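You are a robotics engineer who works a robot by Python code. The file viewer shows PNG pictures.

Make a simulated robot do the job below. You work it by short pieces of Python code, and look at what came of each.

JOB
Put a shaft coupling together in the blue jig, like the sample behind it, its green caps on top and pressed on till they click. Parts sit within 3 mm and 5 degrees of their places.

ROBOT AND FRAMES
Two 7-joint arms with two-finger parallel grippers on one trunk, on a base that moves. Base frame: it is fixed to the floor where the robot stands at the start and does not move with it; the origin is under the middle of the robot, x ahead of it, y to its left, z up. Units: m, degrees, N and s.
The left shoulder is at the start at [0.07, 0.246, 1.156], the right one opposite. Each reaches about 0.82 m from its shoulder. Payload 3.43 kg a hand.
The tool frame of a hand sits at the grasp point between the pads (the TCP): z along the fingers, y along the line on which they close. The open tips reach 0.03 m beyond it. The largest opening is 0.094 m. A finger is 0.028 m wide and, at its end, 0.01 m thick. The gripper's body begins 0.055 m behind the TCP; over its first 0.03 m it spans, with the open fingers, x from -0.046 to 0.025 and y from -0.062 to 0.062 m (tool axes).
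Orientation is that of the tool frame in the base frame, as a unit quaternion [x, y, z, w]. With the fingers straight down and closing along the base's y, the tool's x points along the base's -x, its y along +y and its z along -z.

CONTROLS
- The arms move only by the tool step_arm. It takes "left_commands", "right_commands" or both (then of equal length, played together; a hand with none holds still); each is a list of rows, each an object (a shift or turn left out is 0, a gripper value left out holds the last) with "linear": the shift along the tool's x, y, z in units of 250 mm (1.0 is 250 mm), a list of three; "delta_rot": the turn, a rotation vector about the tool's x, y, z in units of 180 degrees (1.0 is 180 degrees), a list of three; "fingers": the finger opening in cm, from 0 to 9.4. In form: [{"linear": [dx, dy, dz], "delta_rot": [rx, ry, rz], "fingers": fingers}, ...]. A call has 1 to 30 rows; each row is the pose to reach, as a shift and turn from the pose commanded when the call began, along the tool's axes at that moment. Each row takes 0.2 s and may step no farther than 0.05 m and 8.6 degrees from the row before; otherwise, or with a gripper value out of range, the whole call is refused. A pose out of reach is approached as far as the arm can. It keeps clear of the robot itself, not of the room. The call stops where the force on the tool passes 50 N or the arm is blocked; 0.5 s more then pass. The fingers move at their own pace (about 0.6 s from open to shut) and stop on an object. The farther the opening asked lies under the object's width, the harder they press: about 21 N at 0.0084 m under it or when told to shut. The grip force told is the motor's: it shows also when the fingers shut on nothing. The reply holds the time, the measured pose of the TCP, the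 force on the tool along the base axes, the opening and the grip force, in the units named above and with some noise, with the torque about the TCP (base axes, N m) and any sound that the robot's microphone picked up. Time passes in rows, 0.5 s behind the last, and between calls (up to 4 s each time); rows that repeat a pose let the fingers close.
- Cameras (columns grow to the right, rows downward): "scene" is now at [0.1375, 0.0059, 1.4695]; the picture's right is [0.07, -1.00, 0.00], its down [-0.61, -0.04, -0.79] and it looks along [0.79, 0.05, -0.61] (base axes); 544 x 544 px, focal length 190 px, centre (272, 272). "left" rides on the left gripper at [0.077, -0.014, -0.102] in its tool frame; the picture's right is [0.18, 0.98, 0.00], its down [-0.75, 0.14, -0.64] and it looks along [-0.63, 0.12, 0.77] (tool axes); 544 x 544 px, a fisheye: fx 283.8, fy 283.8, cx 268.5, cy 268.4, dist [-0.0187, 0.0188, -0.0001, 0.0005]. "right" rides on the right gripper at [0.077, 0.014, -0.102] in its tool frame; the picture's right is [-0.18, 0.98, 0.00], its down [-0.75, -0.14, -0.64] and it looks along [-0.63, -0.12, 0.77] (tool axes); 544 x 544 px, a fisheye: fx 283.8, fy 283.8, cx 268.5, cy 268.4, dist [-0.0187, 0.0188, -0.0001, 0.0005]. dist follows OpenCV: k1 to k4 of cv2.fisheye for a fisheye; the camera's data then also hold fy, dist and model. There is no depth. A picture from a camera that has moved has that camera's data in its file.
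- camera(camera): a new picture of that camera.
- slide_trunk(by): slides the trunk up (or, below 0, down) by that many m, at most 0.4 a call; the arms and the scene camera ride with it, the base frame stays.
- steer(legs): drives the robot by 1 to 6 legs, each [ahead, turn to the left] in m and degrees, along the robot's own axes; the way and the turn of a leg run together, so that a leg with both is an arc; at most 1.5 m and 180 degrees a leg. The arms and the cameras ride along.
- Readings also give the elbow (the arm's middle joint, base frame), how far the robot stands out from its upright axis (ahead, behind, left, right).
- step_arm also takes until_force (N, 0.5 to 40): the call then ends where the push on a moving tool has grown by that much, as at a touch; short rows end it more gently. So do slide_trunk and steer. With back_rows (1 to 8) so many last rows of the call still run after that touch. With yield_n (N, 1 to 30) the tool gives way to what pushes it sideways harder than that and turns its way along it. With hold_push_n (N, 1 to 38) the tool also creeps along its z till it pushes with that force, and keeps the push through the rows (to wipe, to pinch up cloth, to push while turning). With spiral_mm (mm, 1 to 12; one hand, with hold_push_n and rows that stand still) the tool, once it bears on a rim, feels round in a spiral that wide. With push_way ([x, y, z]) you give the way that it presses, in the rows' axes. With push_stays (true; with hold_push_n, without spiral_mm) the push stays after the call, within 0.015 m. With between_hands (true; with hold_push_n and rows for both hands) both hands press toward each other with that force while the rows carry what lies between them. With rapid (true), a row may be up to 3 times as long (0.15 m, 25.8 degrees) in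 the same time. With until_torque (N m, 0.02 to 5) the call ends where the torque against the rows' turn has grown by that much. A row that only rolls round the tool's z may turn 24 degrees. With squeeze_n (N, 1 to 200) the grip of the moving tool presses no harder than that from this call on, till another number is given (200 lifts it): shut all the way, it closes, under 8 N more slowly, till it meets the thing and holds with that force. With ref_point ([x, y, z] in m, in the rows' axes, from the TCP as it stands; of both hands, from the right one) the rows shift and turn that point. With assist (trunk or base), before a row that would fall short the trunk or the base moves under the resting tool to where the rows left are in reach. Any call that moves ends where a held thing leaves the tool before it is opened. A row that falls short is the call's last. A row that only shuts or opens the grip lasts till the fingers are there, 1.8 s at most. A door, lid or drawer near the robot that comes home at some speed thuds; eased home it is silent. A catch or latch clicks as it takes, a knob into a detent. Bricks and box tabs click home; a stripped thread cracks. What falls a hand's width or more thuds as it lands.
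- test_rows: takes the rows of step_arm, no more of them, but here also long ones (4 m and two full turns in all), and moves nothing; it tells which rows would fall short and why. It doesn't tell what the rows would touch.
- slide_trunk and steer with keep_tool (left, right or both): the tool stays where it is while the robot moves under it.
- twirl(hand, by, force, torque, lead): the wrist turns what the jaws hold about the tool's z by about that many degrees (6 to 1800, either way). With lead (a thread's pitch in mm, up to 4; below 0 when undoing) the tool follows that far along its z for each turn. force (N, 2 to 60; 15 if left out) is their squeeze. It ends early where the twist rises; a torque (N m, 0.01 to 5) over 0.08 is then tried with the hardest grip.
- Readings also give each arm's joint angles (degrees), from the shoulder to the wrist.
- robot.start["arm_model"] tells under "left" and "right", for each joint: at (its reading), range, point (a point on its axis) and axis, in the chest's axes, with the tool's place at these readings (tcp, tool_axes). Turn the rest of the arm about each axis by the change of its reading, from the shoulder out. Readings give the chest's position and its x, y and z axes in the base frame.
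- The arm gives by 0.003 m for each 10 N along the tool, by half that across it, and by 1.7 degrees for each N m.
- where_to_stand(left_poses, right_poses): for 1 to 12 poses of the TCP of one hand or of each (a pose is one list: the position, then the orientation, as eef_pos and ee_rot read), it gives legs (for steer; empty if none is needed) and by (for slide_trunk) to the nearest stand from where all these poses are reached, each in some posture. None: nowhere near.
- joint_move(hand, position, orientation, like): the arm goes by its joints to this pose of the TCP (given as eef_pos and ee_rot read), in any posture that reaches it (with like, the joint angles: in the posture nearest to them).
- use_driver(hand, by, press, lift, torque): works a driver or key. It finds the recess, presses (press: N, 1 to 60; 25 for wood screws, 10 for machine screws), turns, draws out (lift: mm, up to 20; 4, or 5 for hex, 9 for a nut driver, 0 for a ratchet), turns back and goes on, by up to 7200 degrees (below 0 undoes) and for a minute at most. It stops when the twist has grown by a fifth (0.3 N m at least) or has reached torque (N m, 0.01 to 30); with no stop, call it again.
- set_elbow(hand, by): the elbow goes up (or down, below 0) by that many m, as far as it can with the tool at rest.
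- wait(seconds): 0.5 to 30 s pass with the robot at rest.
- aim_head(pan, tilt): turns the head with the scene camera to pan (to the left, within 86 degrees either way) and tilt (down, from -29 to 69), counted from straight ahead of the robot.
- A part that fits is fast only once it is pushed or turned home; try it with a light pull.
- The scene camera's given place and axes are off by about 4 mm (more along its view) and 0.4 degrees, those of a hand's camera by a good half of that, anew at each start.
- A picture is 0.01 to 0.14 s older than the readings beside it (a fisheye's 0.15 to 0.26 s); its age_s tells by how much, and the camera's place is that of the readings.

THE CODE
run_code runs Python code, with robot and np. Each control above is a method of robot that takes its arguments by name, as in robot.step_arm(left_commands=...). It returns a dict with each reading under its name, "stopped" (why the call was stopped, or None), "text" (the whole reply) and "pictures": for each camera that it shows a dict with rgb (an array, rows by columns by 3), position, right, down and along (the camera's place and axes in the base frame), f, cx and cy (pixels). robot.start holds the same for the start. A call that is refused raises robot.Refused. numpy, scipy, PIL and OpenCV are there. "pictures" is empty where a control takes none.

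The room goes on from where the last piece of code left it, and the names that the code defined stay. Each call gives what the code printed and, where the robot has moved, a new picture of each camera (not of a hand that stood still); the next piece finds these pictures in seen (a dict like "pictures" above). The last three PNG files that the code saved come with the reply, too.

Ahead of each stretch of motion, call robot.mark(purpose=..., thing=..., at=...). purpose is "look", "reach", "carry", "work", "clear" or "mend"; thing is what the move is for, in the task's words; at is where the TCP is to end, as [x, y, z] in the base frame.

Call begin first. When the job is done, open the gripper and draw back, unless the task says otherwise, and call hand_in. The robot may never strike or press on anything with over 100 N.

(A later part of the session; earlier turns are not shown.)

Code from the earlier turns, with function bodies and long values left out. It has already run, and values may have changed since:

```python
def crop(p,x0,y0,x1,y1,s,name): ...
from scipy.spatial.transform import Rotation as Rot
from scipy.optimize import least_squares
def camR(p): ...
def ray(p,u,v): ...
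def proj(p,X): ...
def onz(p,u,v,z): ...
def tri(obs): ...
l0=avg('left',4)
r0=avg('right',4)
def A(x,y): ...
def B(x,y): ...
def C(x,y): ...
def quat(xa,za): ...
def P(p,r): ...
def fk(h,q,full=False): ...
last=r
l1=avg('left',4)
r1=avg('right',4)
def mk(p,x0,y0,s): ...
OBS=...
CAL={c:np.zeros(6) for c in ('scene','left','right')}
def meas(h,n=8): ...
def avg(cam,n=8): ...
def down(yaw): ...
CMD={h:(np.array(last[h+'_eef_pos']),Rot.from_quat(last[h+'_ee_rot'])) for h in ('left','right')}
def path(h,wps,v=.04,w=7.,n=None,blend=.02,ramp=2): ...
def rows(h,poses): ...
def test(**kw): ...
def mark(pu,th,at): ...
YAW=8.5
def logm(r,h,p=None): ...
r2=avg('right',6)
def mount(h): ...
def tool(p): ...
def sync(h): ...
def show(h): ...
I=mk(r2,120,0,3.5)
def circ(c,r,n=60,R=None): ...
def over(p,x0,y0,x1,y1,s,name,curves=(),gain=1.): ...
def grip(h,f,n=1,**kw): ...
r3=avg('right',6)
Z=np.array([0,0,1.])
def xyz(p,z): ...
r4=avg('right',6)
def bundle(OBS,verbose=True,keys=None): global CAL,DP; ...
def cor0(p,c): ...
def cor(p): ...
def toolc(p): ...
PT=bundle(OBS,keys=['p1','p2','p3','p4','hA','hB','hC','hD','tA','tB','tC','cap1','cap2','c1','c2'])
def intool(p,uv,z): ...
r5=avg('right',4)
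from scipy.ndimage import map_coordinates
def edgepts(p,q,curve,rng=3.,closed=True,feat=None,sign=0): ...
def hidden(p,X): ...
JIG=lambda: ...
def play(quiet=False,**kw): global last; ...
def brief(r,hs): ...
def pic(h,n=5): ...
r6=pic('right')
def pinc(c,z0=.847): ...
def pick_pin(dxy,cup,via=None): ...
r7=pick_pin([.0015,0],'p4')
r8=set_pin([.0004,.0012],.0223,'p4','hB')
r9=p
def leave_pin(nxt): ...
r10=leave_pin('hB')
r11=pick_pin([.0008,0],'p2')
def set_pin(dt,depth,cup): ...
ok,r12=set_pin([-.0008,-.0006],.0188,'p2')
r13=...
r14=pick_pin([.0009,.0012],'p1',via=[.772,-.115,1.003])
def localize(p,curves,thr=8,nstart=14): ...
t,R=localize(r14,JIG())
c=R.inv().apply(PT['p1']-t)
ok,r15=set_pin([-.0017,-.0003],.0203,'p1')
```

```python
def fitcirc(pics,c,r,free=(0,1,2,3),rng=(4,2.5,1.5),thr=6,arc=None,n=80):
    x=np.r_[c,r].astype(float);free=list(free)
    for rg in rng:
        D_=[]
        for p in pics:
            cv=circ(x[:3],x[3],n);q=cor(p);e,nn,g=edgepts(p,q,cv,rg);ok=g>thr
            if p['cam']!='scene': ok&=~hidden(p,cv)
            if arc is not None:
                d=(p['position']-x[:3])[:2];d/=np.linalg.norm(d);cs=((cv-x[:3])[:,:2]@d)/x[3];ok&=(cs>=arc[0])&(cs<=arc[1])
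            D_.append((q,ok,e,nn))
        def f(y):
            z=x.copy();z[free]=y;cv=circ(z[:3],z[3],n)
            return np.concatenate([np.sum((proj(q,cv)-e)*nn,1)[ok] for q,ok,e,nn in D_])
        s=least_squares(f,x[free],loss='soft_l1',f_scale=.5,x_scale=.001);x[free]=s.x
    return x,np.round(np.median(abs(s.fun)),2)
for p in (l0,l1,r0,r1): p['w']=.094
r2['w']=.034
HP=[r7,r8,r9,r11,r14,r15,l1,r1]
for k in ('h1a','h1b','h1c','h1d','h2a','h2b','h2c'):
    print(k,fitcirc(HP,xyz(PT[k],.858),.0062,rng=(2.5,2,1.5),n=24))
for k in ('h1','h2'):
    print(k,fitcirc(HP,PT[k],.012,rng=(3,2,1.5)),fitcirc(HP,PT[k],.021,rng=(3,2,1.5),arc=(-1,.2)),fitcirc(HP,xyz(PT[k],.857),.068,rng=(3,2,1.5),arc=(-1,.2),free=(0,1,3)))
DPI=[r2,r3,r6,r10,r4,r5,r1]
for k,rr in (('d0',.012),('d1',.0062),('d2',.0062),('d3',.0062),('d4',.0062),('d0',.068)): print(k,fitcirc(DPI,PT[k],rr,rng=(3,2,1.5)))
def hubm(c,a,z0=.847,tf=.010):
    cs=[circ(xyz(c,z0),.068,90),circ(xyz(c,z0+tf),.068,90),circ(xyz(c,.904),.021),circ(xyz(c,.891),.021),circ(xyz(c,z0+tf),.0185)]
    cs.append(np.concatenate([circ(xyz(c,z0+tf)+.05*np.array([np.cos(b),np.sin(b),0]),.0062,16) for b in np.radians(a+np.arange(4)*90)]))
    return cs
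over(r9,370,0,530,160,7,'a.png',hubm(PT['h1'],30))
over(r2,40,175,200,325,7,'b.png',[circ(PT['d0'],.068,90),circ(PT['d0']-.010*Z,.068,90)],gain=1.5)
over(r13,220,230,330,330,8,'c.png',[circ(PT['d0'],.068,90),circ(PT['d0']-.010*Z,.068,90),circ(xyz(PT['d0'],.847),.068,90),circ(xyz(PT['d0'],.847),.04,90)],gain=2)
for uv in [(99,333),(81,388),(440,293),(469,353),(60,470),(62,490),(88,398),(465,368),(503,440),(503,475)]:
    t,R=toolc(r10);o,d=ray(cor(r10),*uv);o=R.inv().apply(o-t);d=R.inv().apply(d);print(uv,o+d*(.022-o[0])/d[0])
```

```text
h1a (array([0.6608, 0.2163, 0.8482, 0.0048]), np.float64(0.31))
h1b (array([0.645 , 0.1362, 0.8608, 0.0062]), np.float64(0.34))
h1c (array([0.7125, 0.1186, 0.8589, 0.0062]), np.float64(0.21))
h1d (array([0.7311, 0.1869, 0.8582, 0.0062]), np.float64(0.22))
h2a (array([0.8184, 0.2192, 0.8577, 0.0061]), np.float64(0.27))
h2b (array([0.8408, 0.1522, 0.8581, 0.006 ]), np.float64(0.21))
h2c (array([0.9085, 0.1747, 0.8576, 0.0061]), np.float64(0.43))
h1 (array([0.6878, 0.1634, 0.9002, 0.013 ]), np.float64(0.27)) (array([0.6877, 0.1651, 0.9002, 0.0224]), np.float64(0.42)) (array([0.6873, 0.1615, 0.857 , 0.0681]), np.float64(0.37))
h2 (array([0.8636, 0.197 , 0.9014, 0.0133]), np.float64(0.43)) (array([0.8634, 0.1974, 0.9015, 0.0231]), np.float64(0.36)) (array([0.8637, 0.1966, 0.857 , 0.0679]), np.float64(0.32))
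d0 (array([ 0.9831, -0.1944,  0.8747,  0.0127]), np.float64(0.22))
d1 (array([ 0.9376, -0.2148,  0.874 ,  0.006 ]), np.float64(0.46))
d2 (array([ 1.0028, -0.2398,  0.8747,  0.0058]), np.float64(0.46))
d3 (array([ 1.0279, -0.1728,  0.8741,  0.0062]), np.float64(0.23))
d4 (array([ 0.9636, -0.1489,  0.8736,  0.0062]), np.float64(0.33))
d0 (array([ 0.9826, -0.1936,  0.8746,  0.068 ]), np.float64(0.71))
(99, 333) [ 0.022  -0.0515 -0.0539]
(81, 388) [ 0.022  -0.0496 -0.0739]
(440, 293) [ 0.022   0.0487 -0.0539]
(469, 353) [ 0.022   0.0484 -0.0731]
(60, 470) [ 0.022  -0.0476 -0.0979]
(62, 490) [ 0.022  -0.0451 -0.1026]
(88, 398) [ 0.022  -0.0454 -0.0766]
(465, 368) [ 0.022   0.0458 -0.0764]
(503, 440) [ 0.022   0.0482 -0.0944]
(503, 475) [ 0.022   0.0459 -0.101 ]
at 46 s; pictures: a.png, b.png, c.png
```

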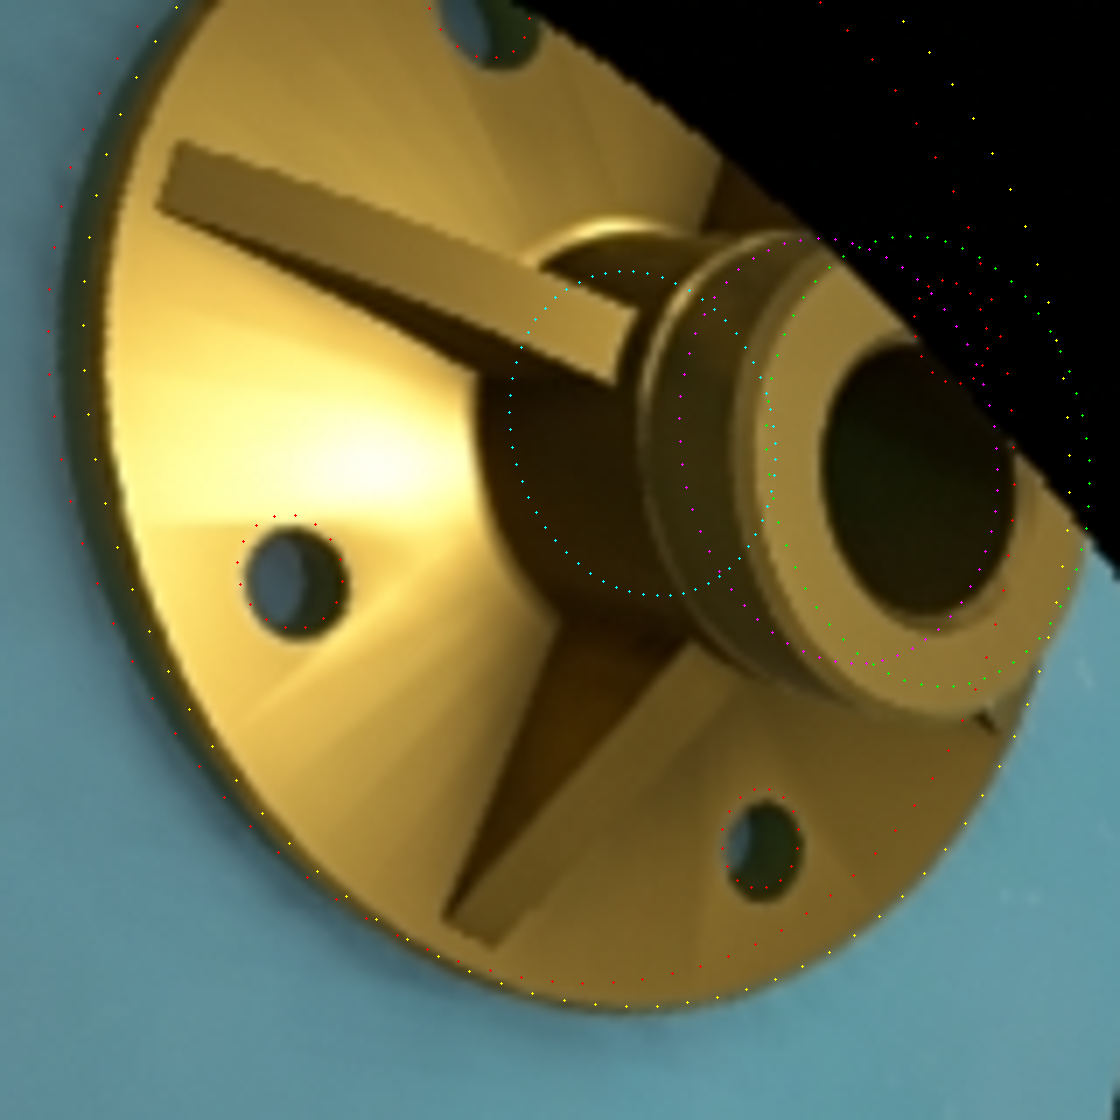

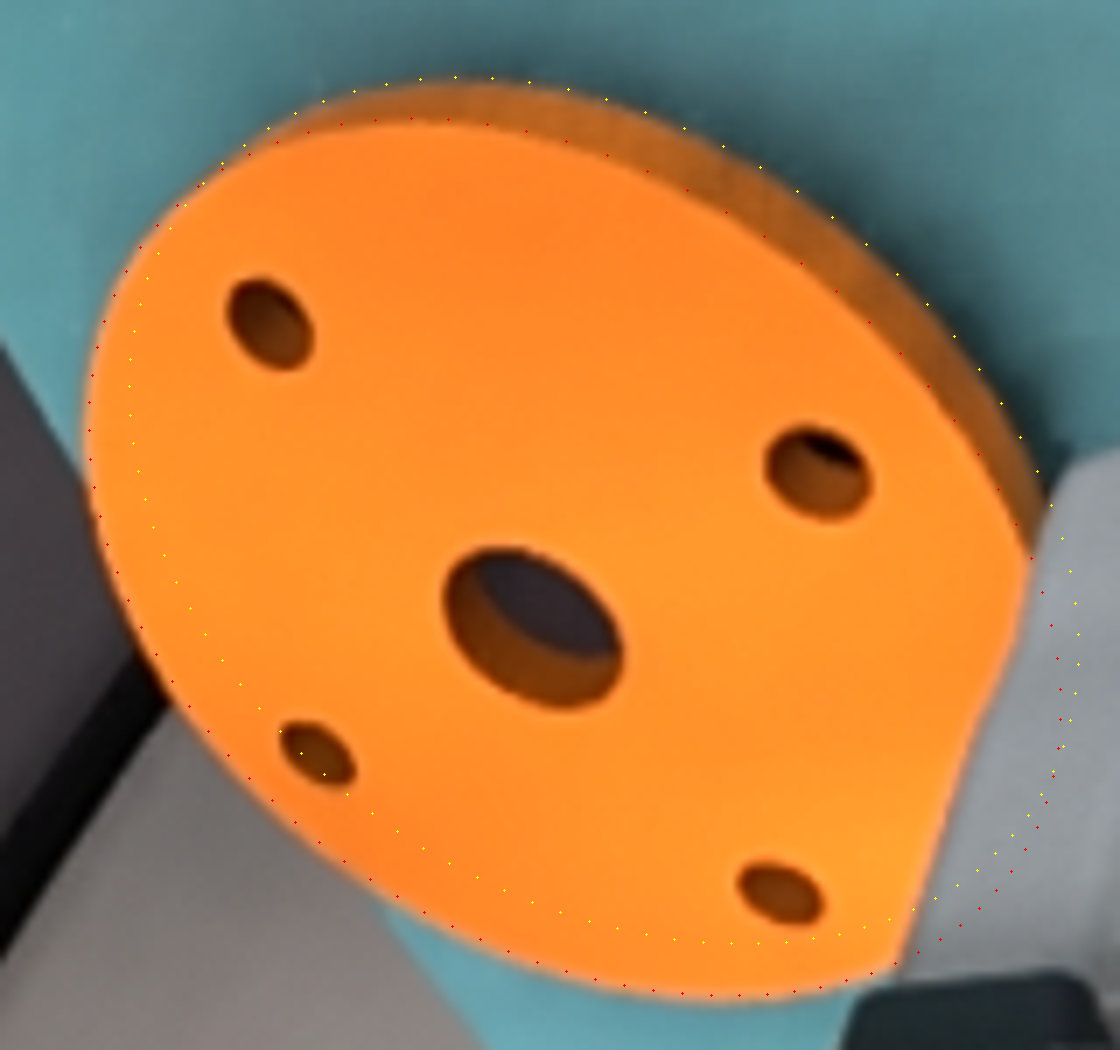

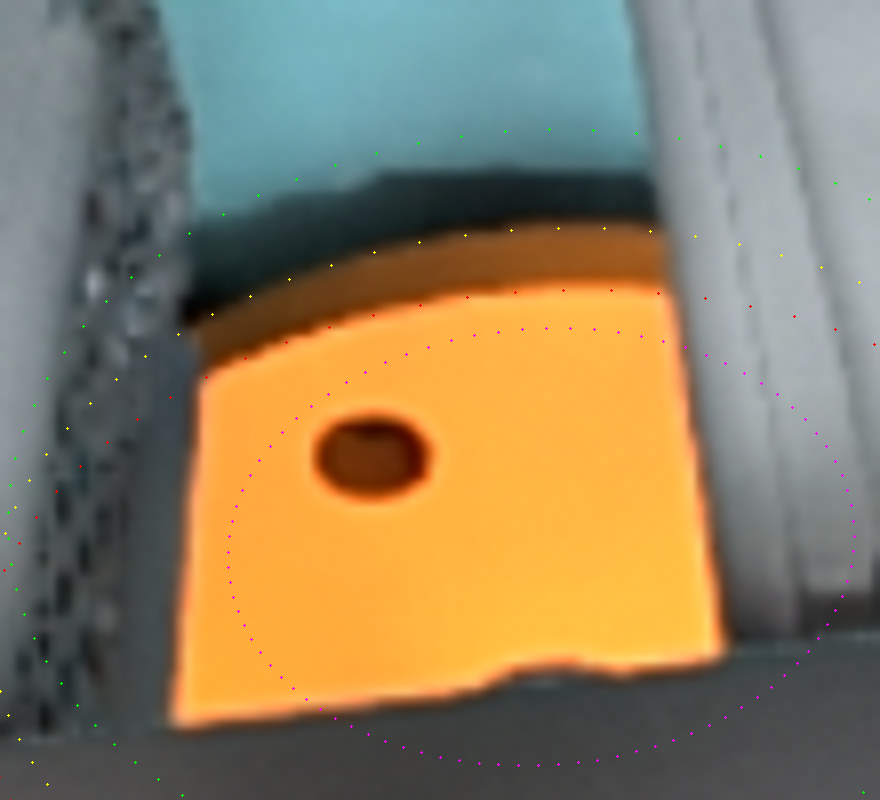

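```python
def side(psi,up=1,pitch=0.):
    a=np.radians(psi);b=np.radians(pitch)
    return quat(up*np.array([-np.sin(a),np.cos(a),0]),[np.cos(a)*np.cos(b),np.sin(a)*np.cos(b),-np.sin(b)])
def hd(a): return np.array([np.cos(np.radians(a)),np.sin(np.radians(a)),0])
JC=np.mean([PT[k] for k in ('p1','p2','p3','p4')],0)
t,R=toolc(r2)
for xy in [(633,680),(695,674),(712,700),(728,762),(768,768),(862,1015),(640,782),(680,1085),(388,724),(335,732),(300,826),(255,845),(178,1095)]:
    o,d=ray(cor(r2),*I(*xy)[1:]);o=R.inv().apply(o-t);d=R.inv().apply(d);print(xy,o+d*(.0138-o[0])/d[0])
HC=np.array([.82,.08,1.07]);cT=np.array([.0355,0,.071])
Rh=side(75);Ph=HC-Rh.apply(cT);Rf=side(68.5,-1);Pf=xyz(JC,.92)-Rf.apply(cT)
print(Ph,Pf)
p0=CMD['right'][0]
for sg in (1,-1):
    seq=[(xyz(p0,1.03),down(YAW),3),(Ph-.06*hd(75),Rh,3),(Ph,Rh,3)]+[(Ph,Rh*Rot.from_euler('z',sg*a,degrees=True),3) for a in (45,90,135,179)]+[(xyz(JC,1.015)-side(85,-1).apply(cT),side(85,-1),3),(xyz(Pf,.98),Rf,3),(xyz(Pf,.96),Rf,3),(Pf,Rf,3),(Pf-.04*hd(68.5),Rf,3)]
    test(right=seq)
t=test(left=[(xyz(PT['h1'],.95),down(30),7),(xyz(PT['h1'],.91),down(30),7),(HC+.057*Z,down(45),7),(HC+.15*Z,down(45),7),(xyz(JC+.06*hd(45),1.07),down(45),7)])
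```

```text
(633, 680) [0.0138 0.0175 0.0308]
(695, 674) [0.0138 0.0264 0.0299]
(712, 700) [0.0138 0.0274 0.0211]
(728, 762) [0.0138 0.0267 0.0042]
(768, 768) [0.0138 0.0311 0.0016]
(862, 1015) [ 0.0138  0.0313 -0.0404]
(640, 782) [0.0138 0.0157 0.0025]
(680, 1085) [ 0.0138  0.0146 -0.0453]
(388, 724) [ 0.0138 -0.0187  0.0297]
(335, 732) [ 0.0138 -0.027   0.0305]
(300, 826) [ 0.0138 -0.0276  0.0051]
(255, 845) [ 0.0138 -0.0333  0.0025]
(178, 1095) [ 0.0138 -0.0321 -0.0397]
[0.8359 0.0022 1.07  ] [ 0.7382 -0.0879  0.92  ]
every row is in reach
right hand would fall short: row 8, 9, 10, 11, 12 (row 8: joint 3, 7 at its end (1 is at the shoulder); short by 0.09 m and 7.0 degrees; another posture of the arm reaches the last pose; with assist the robot looks for a place from which the rows are in reach)
left hand would fall short: row 5 (row 5: the arm would meet the robot's body; short by 0.023 m and 0.0 degrees; the last pose is in reach with the trunk moved by -0.05 m; with assist the robot looks for a place from which the rows are in reach)
at 46 s; pictures: scene
```

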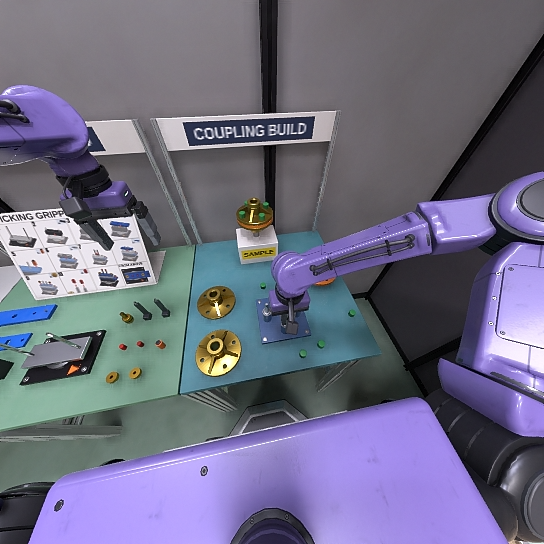

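```python
p0,R0=CMD['right'];mark('clear','pin',p0)
play(right=[(p0,R0,2.6)],quiet=True)
lp=pic('left',1);tl,Rl=tool(lp);CMD['left']=((tl+last['left_eef_pos']+CMD['left'][0]+toolc(l1)[0])/4,Rot.concatenate([Rl,Rot.from_quat(last['left_ee_rot']),CMD['left'][1]]).mean())
H1=np.array([.6878,.1618,.902])
mark('reach','brass hub',xyz(H1,.91))
pr=path('right',[(xyz(p0,1.02),R0,2.8),(Ph-.06*hd(75),Rh,3.2)],v=.03,w=6.5,blend=.01,ramp=3)
pl=path('left',[(xyz(H1+[.01,.01,0],1.02),down(30),7.8),(xyz(H1,.955),None,7.5)],n=len(pr),ramp=4)
r=play(right=pr,left=pl)
l2=pic('left');localize(l2,JIG());print(toolc(l2)[0])
def holes(c,a,r=.0062,n=20,R=None): 
    R=R if R is not None else Rot.identity()
    return [circ(np.array(c)+R.apply(.0498*hd(a+90*k)),r,n,R) for k in range(4)]
def hubm(c,a,z0=.8485): return [circ(xyz(c,z0),.068,90),circ(xyz(c,z0+.0095),.067,90),circ(xyz(c,z0+.053),.023),circ(xyz(c,z0+.053),.013),np.concatenate(holes(xyz(c,z0+.0095),a))]
over(l2,150,60,390,300,4.5,'a.png',hubm(H1,30))
r16=pic('right')
```

```text
t 51.1 ["left joints allow a turn about the tool's z of: [310.0, -130.0]", "right joints allow a turn about the tool's z of: [230.0, -150.0]"]
  left [0.6882, 0.1622, 0.9567] cmd [0.6878 0.1618 0.955 ] roterr [-0.4  0.  -0.2] F [0.7, -0.1, -0.1] M [-0.01, -0.01, 0.0] w 0.0752 0.1 q [159.7, 3.3, 28.3, 134.6, -14.6, -35.8, 77.4] el [0.5312, 0.2742, 1.4191] chest 1.1553
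  right [0.82, -0.0545, 1.0724] cmd [ 0.8204 -0.0557  1.07  ] roterr [ 0.   0.2 -0.1] F [0.4, -0.1, -0.1] M [-0.01, -0.03, -0.03] w 0.0324 0.0 q [84.4, 83.1, 79.3, 132.9, 29.0, -22.3, -30.8] el [0.5784, -0.5038, 1.1445] chest 1.1553
  loc n 111 rms 0.52 d [ 2.9 -0.2 -1.7  0.5  0.6  2.1]
[0.6865 0.1622 0.9561]
at 51 s; pictures: scene, right, left, a.png
```

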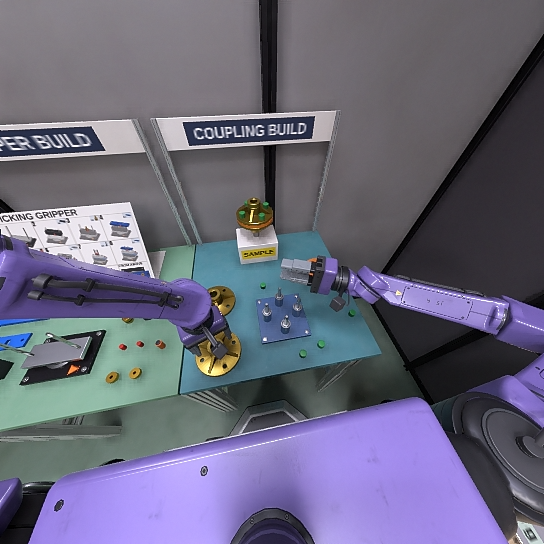

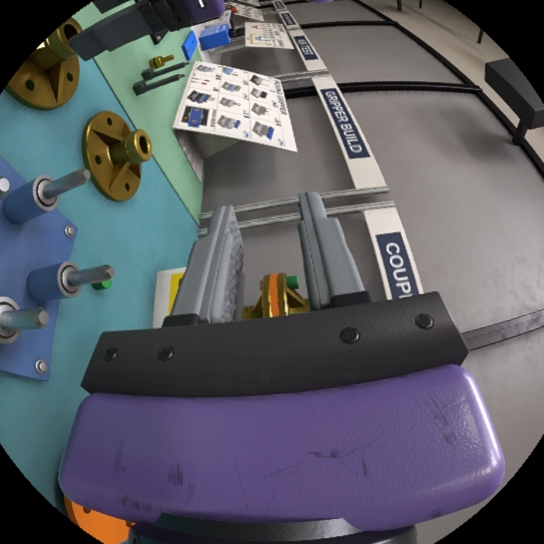

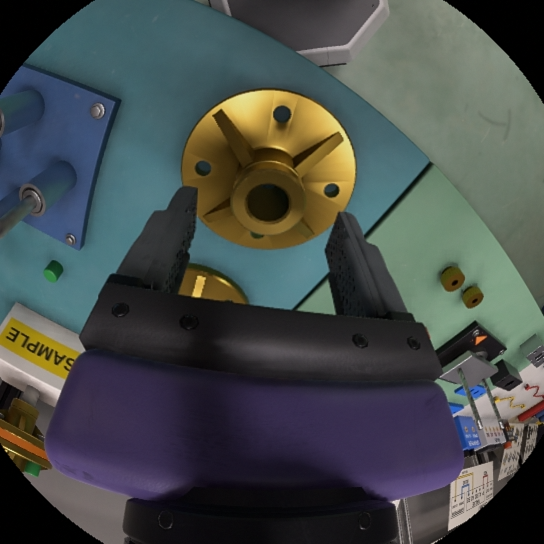

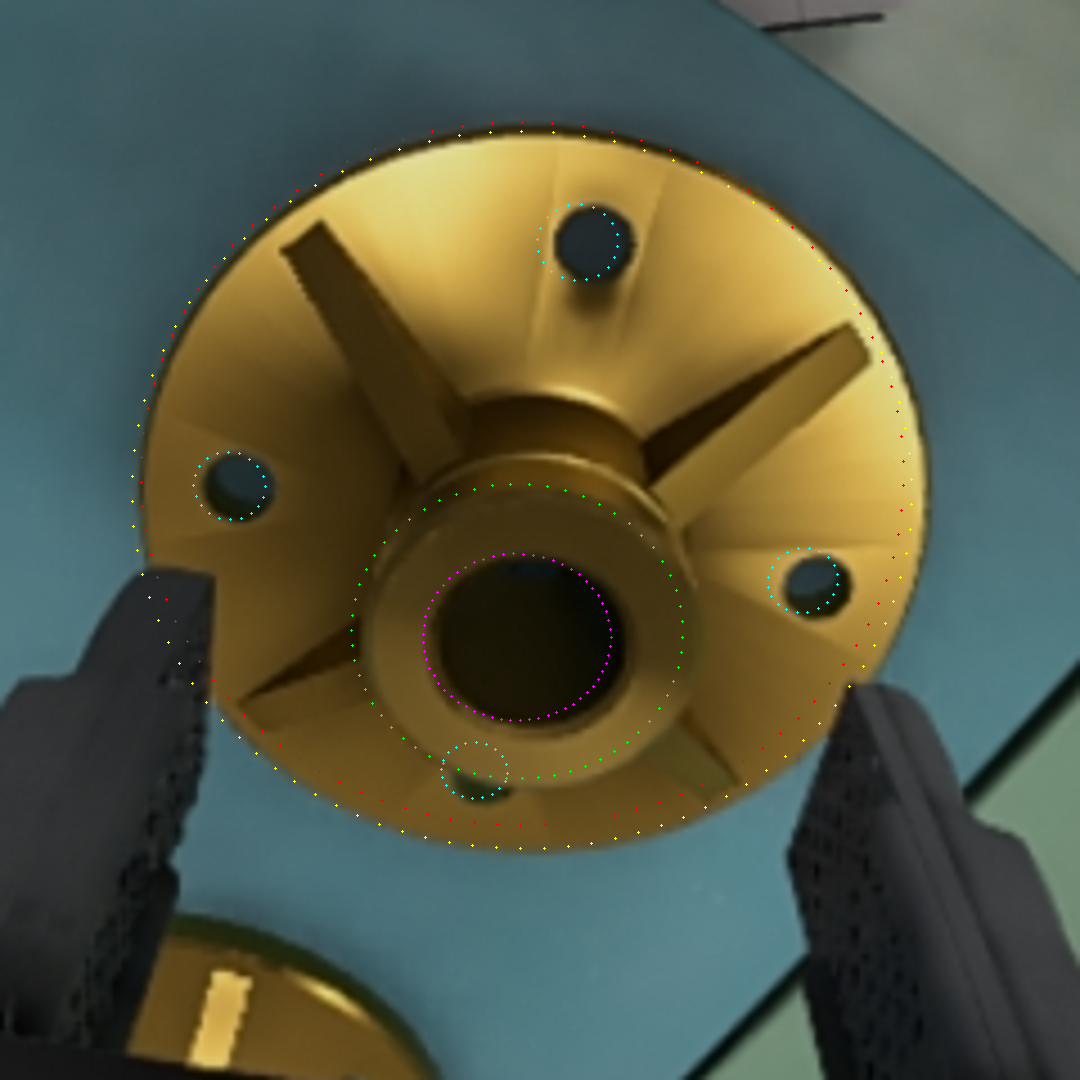

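```python
from scipy.ndimage import gaussian_filter
from scipy.sparse import lil_matrix
def grads(p):
    if 'gx' not in p:
        im=np.array(p['rgb'],float);p['gx']=np.stack([gaussian_filter(im[...,c],.7,order=(0,1)) for c in range(3)],-1);p['gy']=np.stack([gaussian_filter(im[...,c],.7,order=(1,0)) for c in range(3)],-1)
    return p['gx'],p['gy']
def findc(p,c,r,rng=4,R=None,minvis=.8,n=40):
    cv=circ(c,r,n,R);q=cor(p);uv=proj(q,cv);ok=(np.hypot(*(uv-270).T)<318)&(uv.min(1)>4)&(uv.max(1)<539)
    if p['cam']!='scene': ok&=~hidden(p,cv)
    if ok.mean()<minvis: return None
    tn=np.roll(uv,-1,0)-np.roll(uv,1,0);nn=np.stack([tn[:,1],-tn[:,0]],1);nn/=np.linalg.norm(nn,axis=1)[:,None];uv=uv[ok];nn=nn[ok];gx,gy=grads(p)
    def sc(sh):
        P_=uv[None]+sh[:,None];g=np.stack([map_coordinates(gx[...,k],[P_[...,1],P_[...,0]],order=1)*nn[:,0]+map_coordinates(gy[...,k],[P_[...,1],P_[...,0]],order=1)*nn[:,1] for k in range(3)],-1)
        g=np.linalg.norm(g,axis=-1);return np.sqrt(g).mean(1),np.percentile(g,25,axis=1)
    b=np.zeros(2)
    for rg,st in ((rng,.5),(.6,.1)):
        a=np.arange(-rg,rg+1e-6,st);sh=b+np.stack(np.meshgrid(a,a),-1).reshape(-1,2);s,lo=sc(sh);k=s.argmax();b=sh[k]
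    if lo[k]<2.5: return None
    return proj(q,c)[0]+b,b
FE={k:(PT[k],.0145) for k in ('p1','p2','p3','p4')}
FE.update({'w'+k[1]:(PT[k]-.002*Z,.0064) for k in ('s1','s2','s3','s4')})
FE.update({k:(xyz(PT[k],.858),.0062) for k in ('h1a','h1b','h1c','h1d','h2a','h2b','h2c','h2d')})
FE.update({k:(PT[k],.0062) for k in ('d1','d2','d3','d4')});FE['d0']=(PT['d0'],.0127)
FE.update({k:(xyz(PT[k],.9015),.013) for k in ('h1','h2')})
ALLP=[r2,r3,r4,r5,r6,r7,r9,r10,r11,r12,r13,r14,r15,r16,l1,l2]
O2={k:list(v) for k,v in OBS.items() if k[0] not in 't' and k not in('hA','hB','hC','hD','sm0','sm1','sm2')}
for p in ALLP:
    out=[]
    for k,(c,rr) in FE.items():
        if p is r16 and k[:2]=='h1': continue
        f=findc(p,c,rr,rng=5 if (p is l2 or p is r16 or p is r10) else 3)
        if f is not None:
            O2[k]=[o for o in O2.get(k,[]) if o[0] is not p]+[(p,*f[0])];out.append((k,tuple(np.round(f[1],1).tolist())))
    if p is l2 or p is r16: print(out)
LL=mk(l2,150,60,4.5)
FINGC=[(r2,I(388,724)[1:],I(633,680)[1:],.0347),(l2,LL(213,575)[1:],LL(848,686)[1:],.075),(r1,(178,216.3),(358,187),.094),(l1,(181,185),(352.5,216.5),.094)]
def bundle2(OBS,keys=None):
    global CAL
    names=[n for n in OBS if len(OBS[n])>1];X0=np.array([PT[n] if n in PT else FE[n][0] for n in names])
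    pics={}
    for i,n in enumerate(names):
        for p,u,v in OBS[n]: pics.setdefault(id(p),[p,[],[]]);pics[id(p)][1].append(i);pics[id(p)][2].append((u,v))
    pl=list(pics.values());cams=['scene','left','right']
    sig=np.r_[.003,.003,.005,[.005]*3,[.0015,.0015,.0025,.003,.003,.003]*2]
    groups=[[names.index(k) for k in g] for g in (['p1','p2','p3','p4'],['s1','s2','s3','s4'],['w1','w2','w3','w4'],['cap1','cap2','cap3','cap4'],['d0','d1','d2','d3','d4'],['h1','h2'],['h1a','h1b','h1c','h1d','h2a','h2b','h2c','h2d'])]
    def res(x):
        cal={c:x[6*i:6*i+6] for i,c in enumerate(cams)};d=x[18:18+6*len(pl)].reshape(-1,6);X=x[18+6*len(pl):].reshape(-1,3)
        out=[x[:18]/sig,(d/np.r_[[.001]*3,[.0018]*3]).ravel()]+[(X[g,2]-X[g,2].mean())/.0001 for g in groups]
        for p,a,b,w in FINGC:
            t,R=tool(p);e=proj(cor0(p,cal[p['cam']]),t+R.apply([[.014,-w/2-.0005,.03],[.014,w/2+.0005,.03]]))-[a,b]
            out.append([(e[0,0]+e[1,0])/1.,(e[0,1]-e[1,1])/1.2,(e[0,1]+e[1,1])/4,(e[0,0]-e[1,0])/3])
        for k,(p,idx,uv) in enumerate(pl):
            out.append(((proj(cor0(p,cal[p['cam']]+d[k]),X[idx])-uv)/.3).ravel())
        return np.concatenate(out)
    x0=np.r_[np.concatenate([CAL[c] for c in cams]),np.concatenate([p.get('d',np.zeros(6)) for p,_,_ in pl]),X0.ravel()]
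    s=least_squares(res,x0,loss='soft_l1',f_scale=2,x_scale=.003,max_nfev=15)
    s=least_squares(res,s.x,loss='cauchy',f_scale=2.5,x_scale=.003,max_nfev=15)
    CAL={c:s.x[6*i:6*i+6] for i,c in enumerate(cams)}
    for k,(p,_,_) in enumerate(pl): p['d']=s.x[18+6*k:24+6*k]
    X=dict(zip(names,s.x[18+6*len(pl):].reshape(-1,3)))
    print('med',np.median(abs(s.fun)),'outl',np.sum(abs(s.fun)>4),len(s.fun),CAL)
    for n in (keys or names): print(n,X[n],len(OBS[n]))
    return X
PT.update(bundle2(O2))
for p,a,b,w in FINGC: print(w,intool(p,a,.03),intool(p,b,.03))
print(toolc(l2)[0],l2['d'],toolc(r16)[0],r16['d'])
```

```text
[('p3', (2.2, -4.7)), ('p4', (3.0, -3.6)), ('w3', (3.1, -3.6)), ('h2a', (1.9, -2.0)), ('h2b', (2.5, -2.3)), ('h2c', (1.7, -1.8)), ('h2d', (4.0, -5.6)), ('h2', (1.7, -1.9))]
[('p4', (0.4, -0.1)), ('w2', (0.3, -0.3)), ('w3', (-0.0, 1.0)), ('h1a', (2.1, 1.7)), ('h1b', (3.1, 0.1)), ('h1c', (1.9, 0.5)), ('h1', (1.4, 2.6))]
med 0.2857100119001643 outl 11 691 {'scene': array([-0.0014, -0.    ,  0.0001, -0.0044,  0.0006, -0.0059]), 'left': array([ 0.0026,  0.0014, -0.0028, -0.0003, -0.0013, -0.0022]), 'right': array([-0.0007, -0.0001,  0.0017, -0.0006, -0.0005, -0.0019])}
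cap1 [ 0.673  -0.0903  0.8647] 5
cap2 [ 0.7001 -0.1499  0.8647] 6
cap3 [ 0.8022 -0.2768  0.8647] 5
cap4 [0.9259 0.03   0.8648] 6
p1 [ 0.7476 -0.0413  0.908 ] 10
p2 [ 0.8044 -0.0833  0.908 ] 9
p3 [ 0.846  -0.0266  0.908 ] 9
p4 [0.7894 0.0154 0.908 ] 11
s1 [ 0.7394 -0.1114  0.8626] 6
s2 [0.7195 0.0227 0.8626] 4
s3 [0.8535 0.0431 0.8626] 6
s4 [ 0.8738 -0.0911  0.8626] 6
d0 [ 0.9828 -0.1932  0.8753] 8
d1 [ 0.9369 -0.2131  0.8753] 12
d2 [ 1.0028 -0.2392  0.8753] 7
d3 [ 1.0286 -0.1733  0.8753] 7
d4 [ 0.9626 -0.1473  0.8753] 9
h1 [0.6873 0.1627 0.9036] 7
h2 [0.8623 0.1977 0.9036] 7
h1a [0.6623 0.2062 0.8602] 5
h1b [0.6441 0.1382 0.8602] 6
h1c [0.7121 0.1197 0.8602] 10
h1d [0.7306 0.1876 0.8602] 8
h2a [0.8177 0.2197 0.8602] 11
h2b [0.8403 0.153  0.8602] 12
h2c [0.907  0.1754 0.8602] 7
h2d [0.8795 0.2424 0.8602] 7
c1 [ 0.6749 -0.333   0.8462] 3
c2 [0.5827 0.2544 0.8455] 3
w3 [0.8536 0.0432 0.8621] 11
w4 [ 0.874  -0.0912  0.8621] 9
w1 [ 0.7398 -0.1114  0.8621] 9
w2 [0.7196 0.0231 0.8621] 9
0.0347 [ 0.0132 -0.0184  0.03  ] [0.0137 0.0181 0.03  ]
0.075 [ 0.0142 -0.0384  0.03  ] [0.0136 0.0385 0.03  ]
0.094 [ 0.0136 -0.0482  0.03  ] [0.0134 0.0481 0.03  ]
0.094 [ 0.0144 -0.0471  0.03  ] [0.0127 0.0476 0.03  ]
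[0.6884 0.1616 0.9555] [ 0.0013  0.0002 -0.0005  0.0001  0.0003  0.0007] [ 0.8202 -0.0554  1.0706] [ 0.      0.0012 -0.0012 -0.0006 -0.0014 -0.0009]
at 51 s; pictures: none, as the robot has not moved
```

```python
JC=np.mean([PT[k] for k in ('p1','p2','p3','p4')],0)
print(JC,[(np.linalg.norm(PT[k]-JC).round(4),(np.degrees(np.arctan2(*(PT[k]-JC)[1::-1]))%90).round(2)) for k in ('p1','p2','p3','p4')])
JIG=lambda:[circ(PT[k],.0145) for k in ('p1','p2','p3','p4')]+[circ(PT[k],.0064,30) for k in ('w1','w2','w3','w4')]
CMD['left']=(toolc(l2)[0],CMD['left'][1])
tg=np.array([.6873,.1629,.911]);mark('reach','brass hub',tg)
r=play(left=path('left',[(tg,None,6.4)],v=.02)+[(tg,down(30),0.)])
assert not r['stopped'] and .04<r['left_gripper_width']<.055
l3=pic('left',3)
tg2=HC+(.911-.855)*Z;mark('carry','brass hub',tg2)
r=play(left=path('left',[(xyz(tg+[.003,0,0],1.02),down(32)),(tg2,down(45))],v=.03,ramp=3))
l4=pic('left');r17=pic('right')
t,R=tool(l4);print(t)
over(l4,100,30,420,350,3.5,'a.png',hubm(t,45,t[2]-.061))
over(r17,170,40,400,330,3.5,'b.png',hubm(t,45,t[2]-.061))
```

```text
[ 0.7969 -0.034   0.908 ] [(np.float64(0.0498), np.float64(8.52)), (np.float64(0.0499), np.float64(8.71)), (np.float64(0.0497), np.float64(8.54)), (np.float64(0.0499), np.float64(8.6))]
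t 53.5 ["left joints allow a turn about the tool's z of: [310.0, -100.0]"]
  left [0.6858, 0.1628, 0.911] cmd [0.6873 0.1629 0.911 ] roterr [-0.2  0.2 -0.2] F [-0.5, 0.7, 0.2] M [0.0, 0.01, -0.03] w 0.0469 21.3 q [152.9, -2.8, 26.1, 134.0, -18.2, -25.8, 75.9] el [0.5641, 0.2469, 1.3999] chest 1.1553
t 54.9 ["left joints allow a turn about the tool's z of: [350.0, -100.0]", 'stopped in row 5 (left hand): the held thing left the tool; the commanded pose is now the measured one']
  left [0.6924, 0.1614, 0.9942] cmd [0.6912 0.1619 0.9953] roterr [-0.3 -0.2 -0.1] F [-0.2, -0.7, 0.9] M [0.01, 0.01, -0.01] w 0.0 15.4 q [165.0, 7.3, 29.6, 133.8, -10.4, -44.4, 79.8] el [0.5031, 0.2928, 1.4268] chest 1.1556
[0.691  0.1602 0.9962]
at 55 s; pictures: scene, left, a.png, b.png
```

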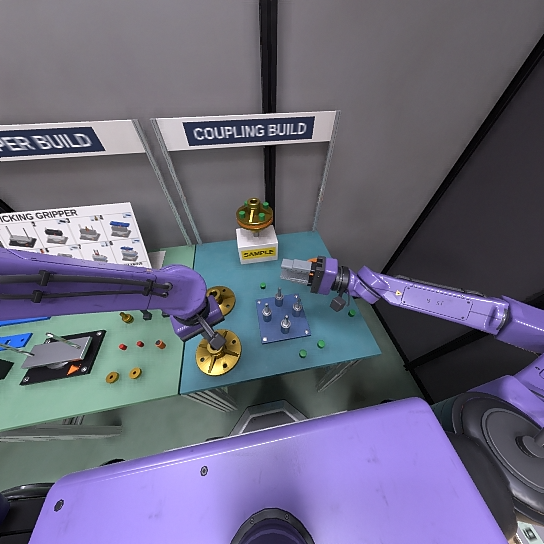

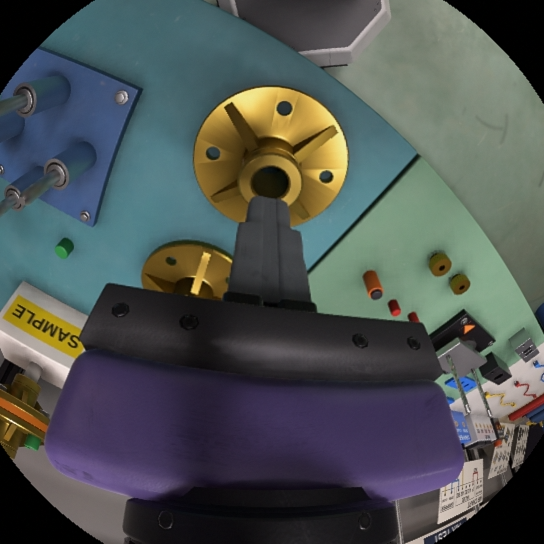

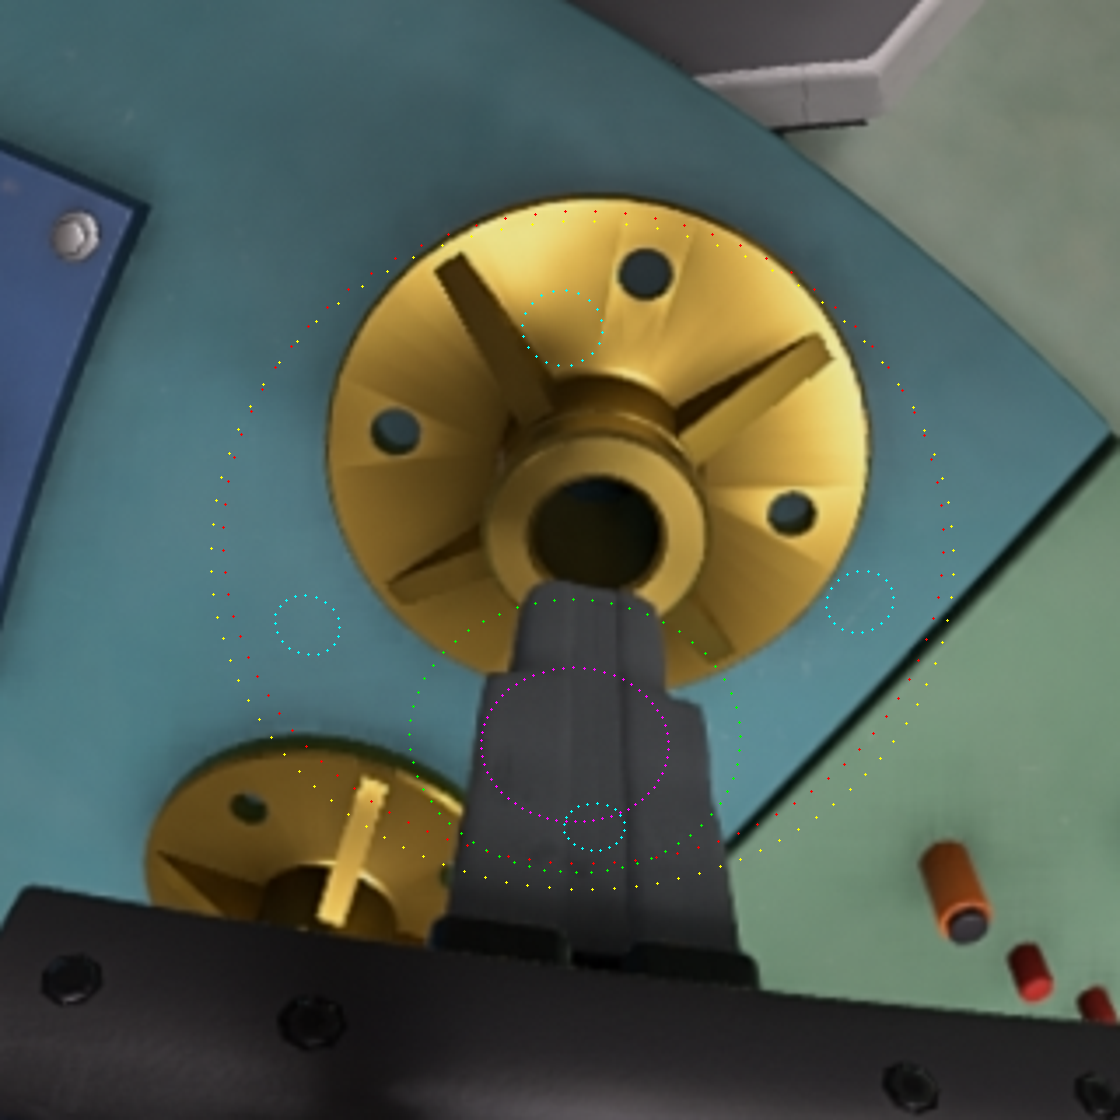

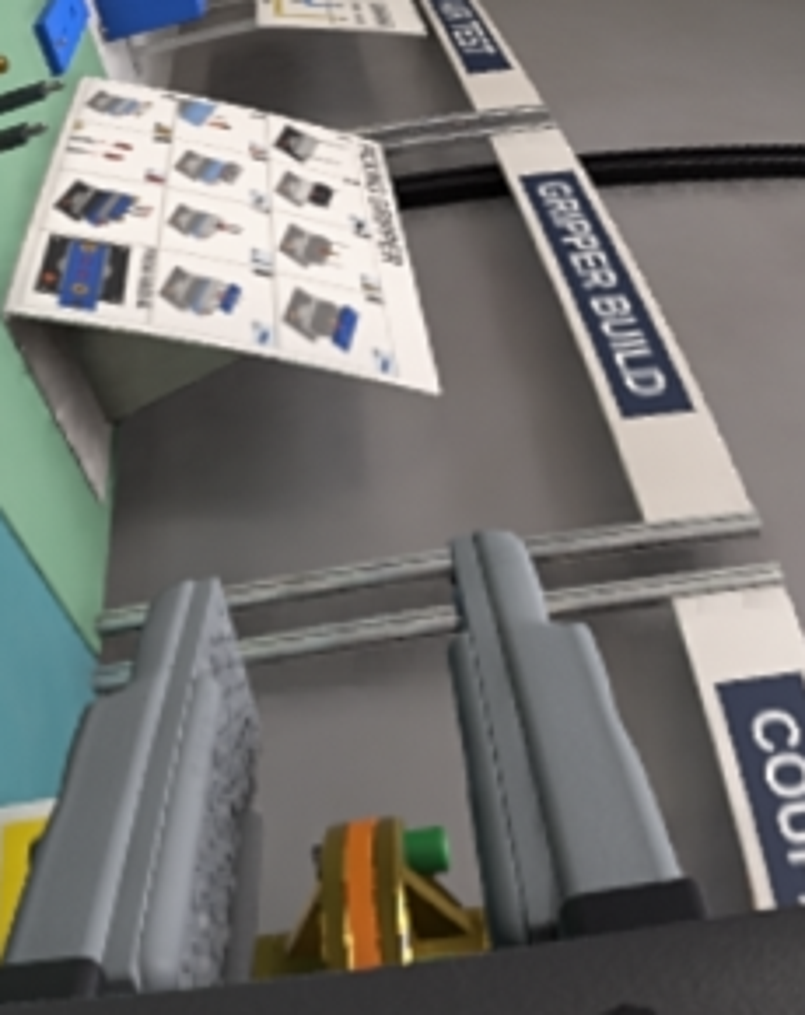

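```python
print(last['text'])
localize(l3,JIG());localize(l4,JIG());print(toolc(l3)[0],toolc(l4)[0])
for p in (l2,l3,l4):
    for k in ('h1a','h1b','h1c'):
        f=findc(p,PT[k],.0062,rng=4,minvis=.5)
        if f: print(k,np.round((onz(cor(p),*f[0],.8602)-PT[k])*1e3,1),end='; ')
    print()
def hubm(c,a,z0=.85): return [circ(xyz(c,z0),.068,90),circ(xyz(c,z0+.010),.067,90),circ(xyz(c,z0+.0535),.0235),circ(xyz(c,z0+.0535),.0127),np.concatenate(holes(xyz(c,z0+.010),a))]
over(l3,140,70,400,330,4.2,'a.png',hubm(PT['h1'],30),gain=1.3)
over(r17,235,255,315,330,12,'b.png',gain=1.3)
over(r16,70,100,170,210,10,'c.png',hubm(PT['h2'],63.7),gain=1.3)
```

```text
time_s: 54.9
left_eef_pos: [0.6924, 0.1614, 0.9942]
left_ee_rot: [-0.271, 0.962, -0.003, 0.001]
left_wrist_force: [-0.2, -0.7, 0.9]
left_moment: [0.01, 0.01, -0.01]
left_gripper_width: 0.0
left_gripper_force: 15.4
left_joint angles: [165.0, 7.3, 29.6, 133.8, -10.4, -44.4, 79.8]
left_elbow: [0.5031, 0.2928, 1.4268]
right_eef_pos: [0.8199, -0.0552, 1.072]
right_ee_rot: [0.095, 0.701, 0.701, 0.091]
right_wrist_force: [-0.3, 0.1, -0.3]
right_moment: [-0.04, -0.01, -0.02]
right_gripper_width: 0.0324
right_gripper_force: 0.0
right_joint angles: [84.3, 83.1, 79.2, 132.8, 29.1, -22.5, -30.9]
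right_elbow: [0.5768, -0.5043, 1.1447]
left joints allow a turn about the tool's z of: [350.0, -100.0]
trunk travel left (down, up): [-0.736, 0.104]
robot x, y, heading: [0.3699, 0.002, 8.1]
stands out: [0.461, 0.272, 0.34, 0.598]
chest position: [0.3711, 0.0017, 1.1556]
chest axes: [[0.9898, 0.1423, 0.0001], [-0.1423, 0.9898, 0.0001], [-0.0001, -0.0001, 1.0]]
head pan, tilt: [-9.9, 50.0]
stopped in row 5 (left hand): the held thing left the tool; the commanded pose is now the measured one
  loc n 56 rms 0.5 d [ 1.2  0.   0.5 -3.   0.1  0.6]
  loc n 158 rms 0.67 d [ 5.  -2.5  1.4  3.2  0.7  0.7]
[0.6854 0.1628 0.9115] [0.6866 0.1631 0.9933]
h1a [0.2 0.  0. ]; h1b [-0.1  0.1  0. ]; h1c [-0. -0.  0.]; 
h1b [-0.6  1.   0. ]; 
h1a [-2.  4.  0.]; h1b [-2.7  2.6  0. ]; h1c [-1.2  2.   0. ];
at 55 s; pictures: a.png, b.png, c.png
```

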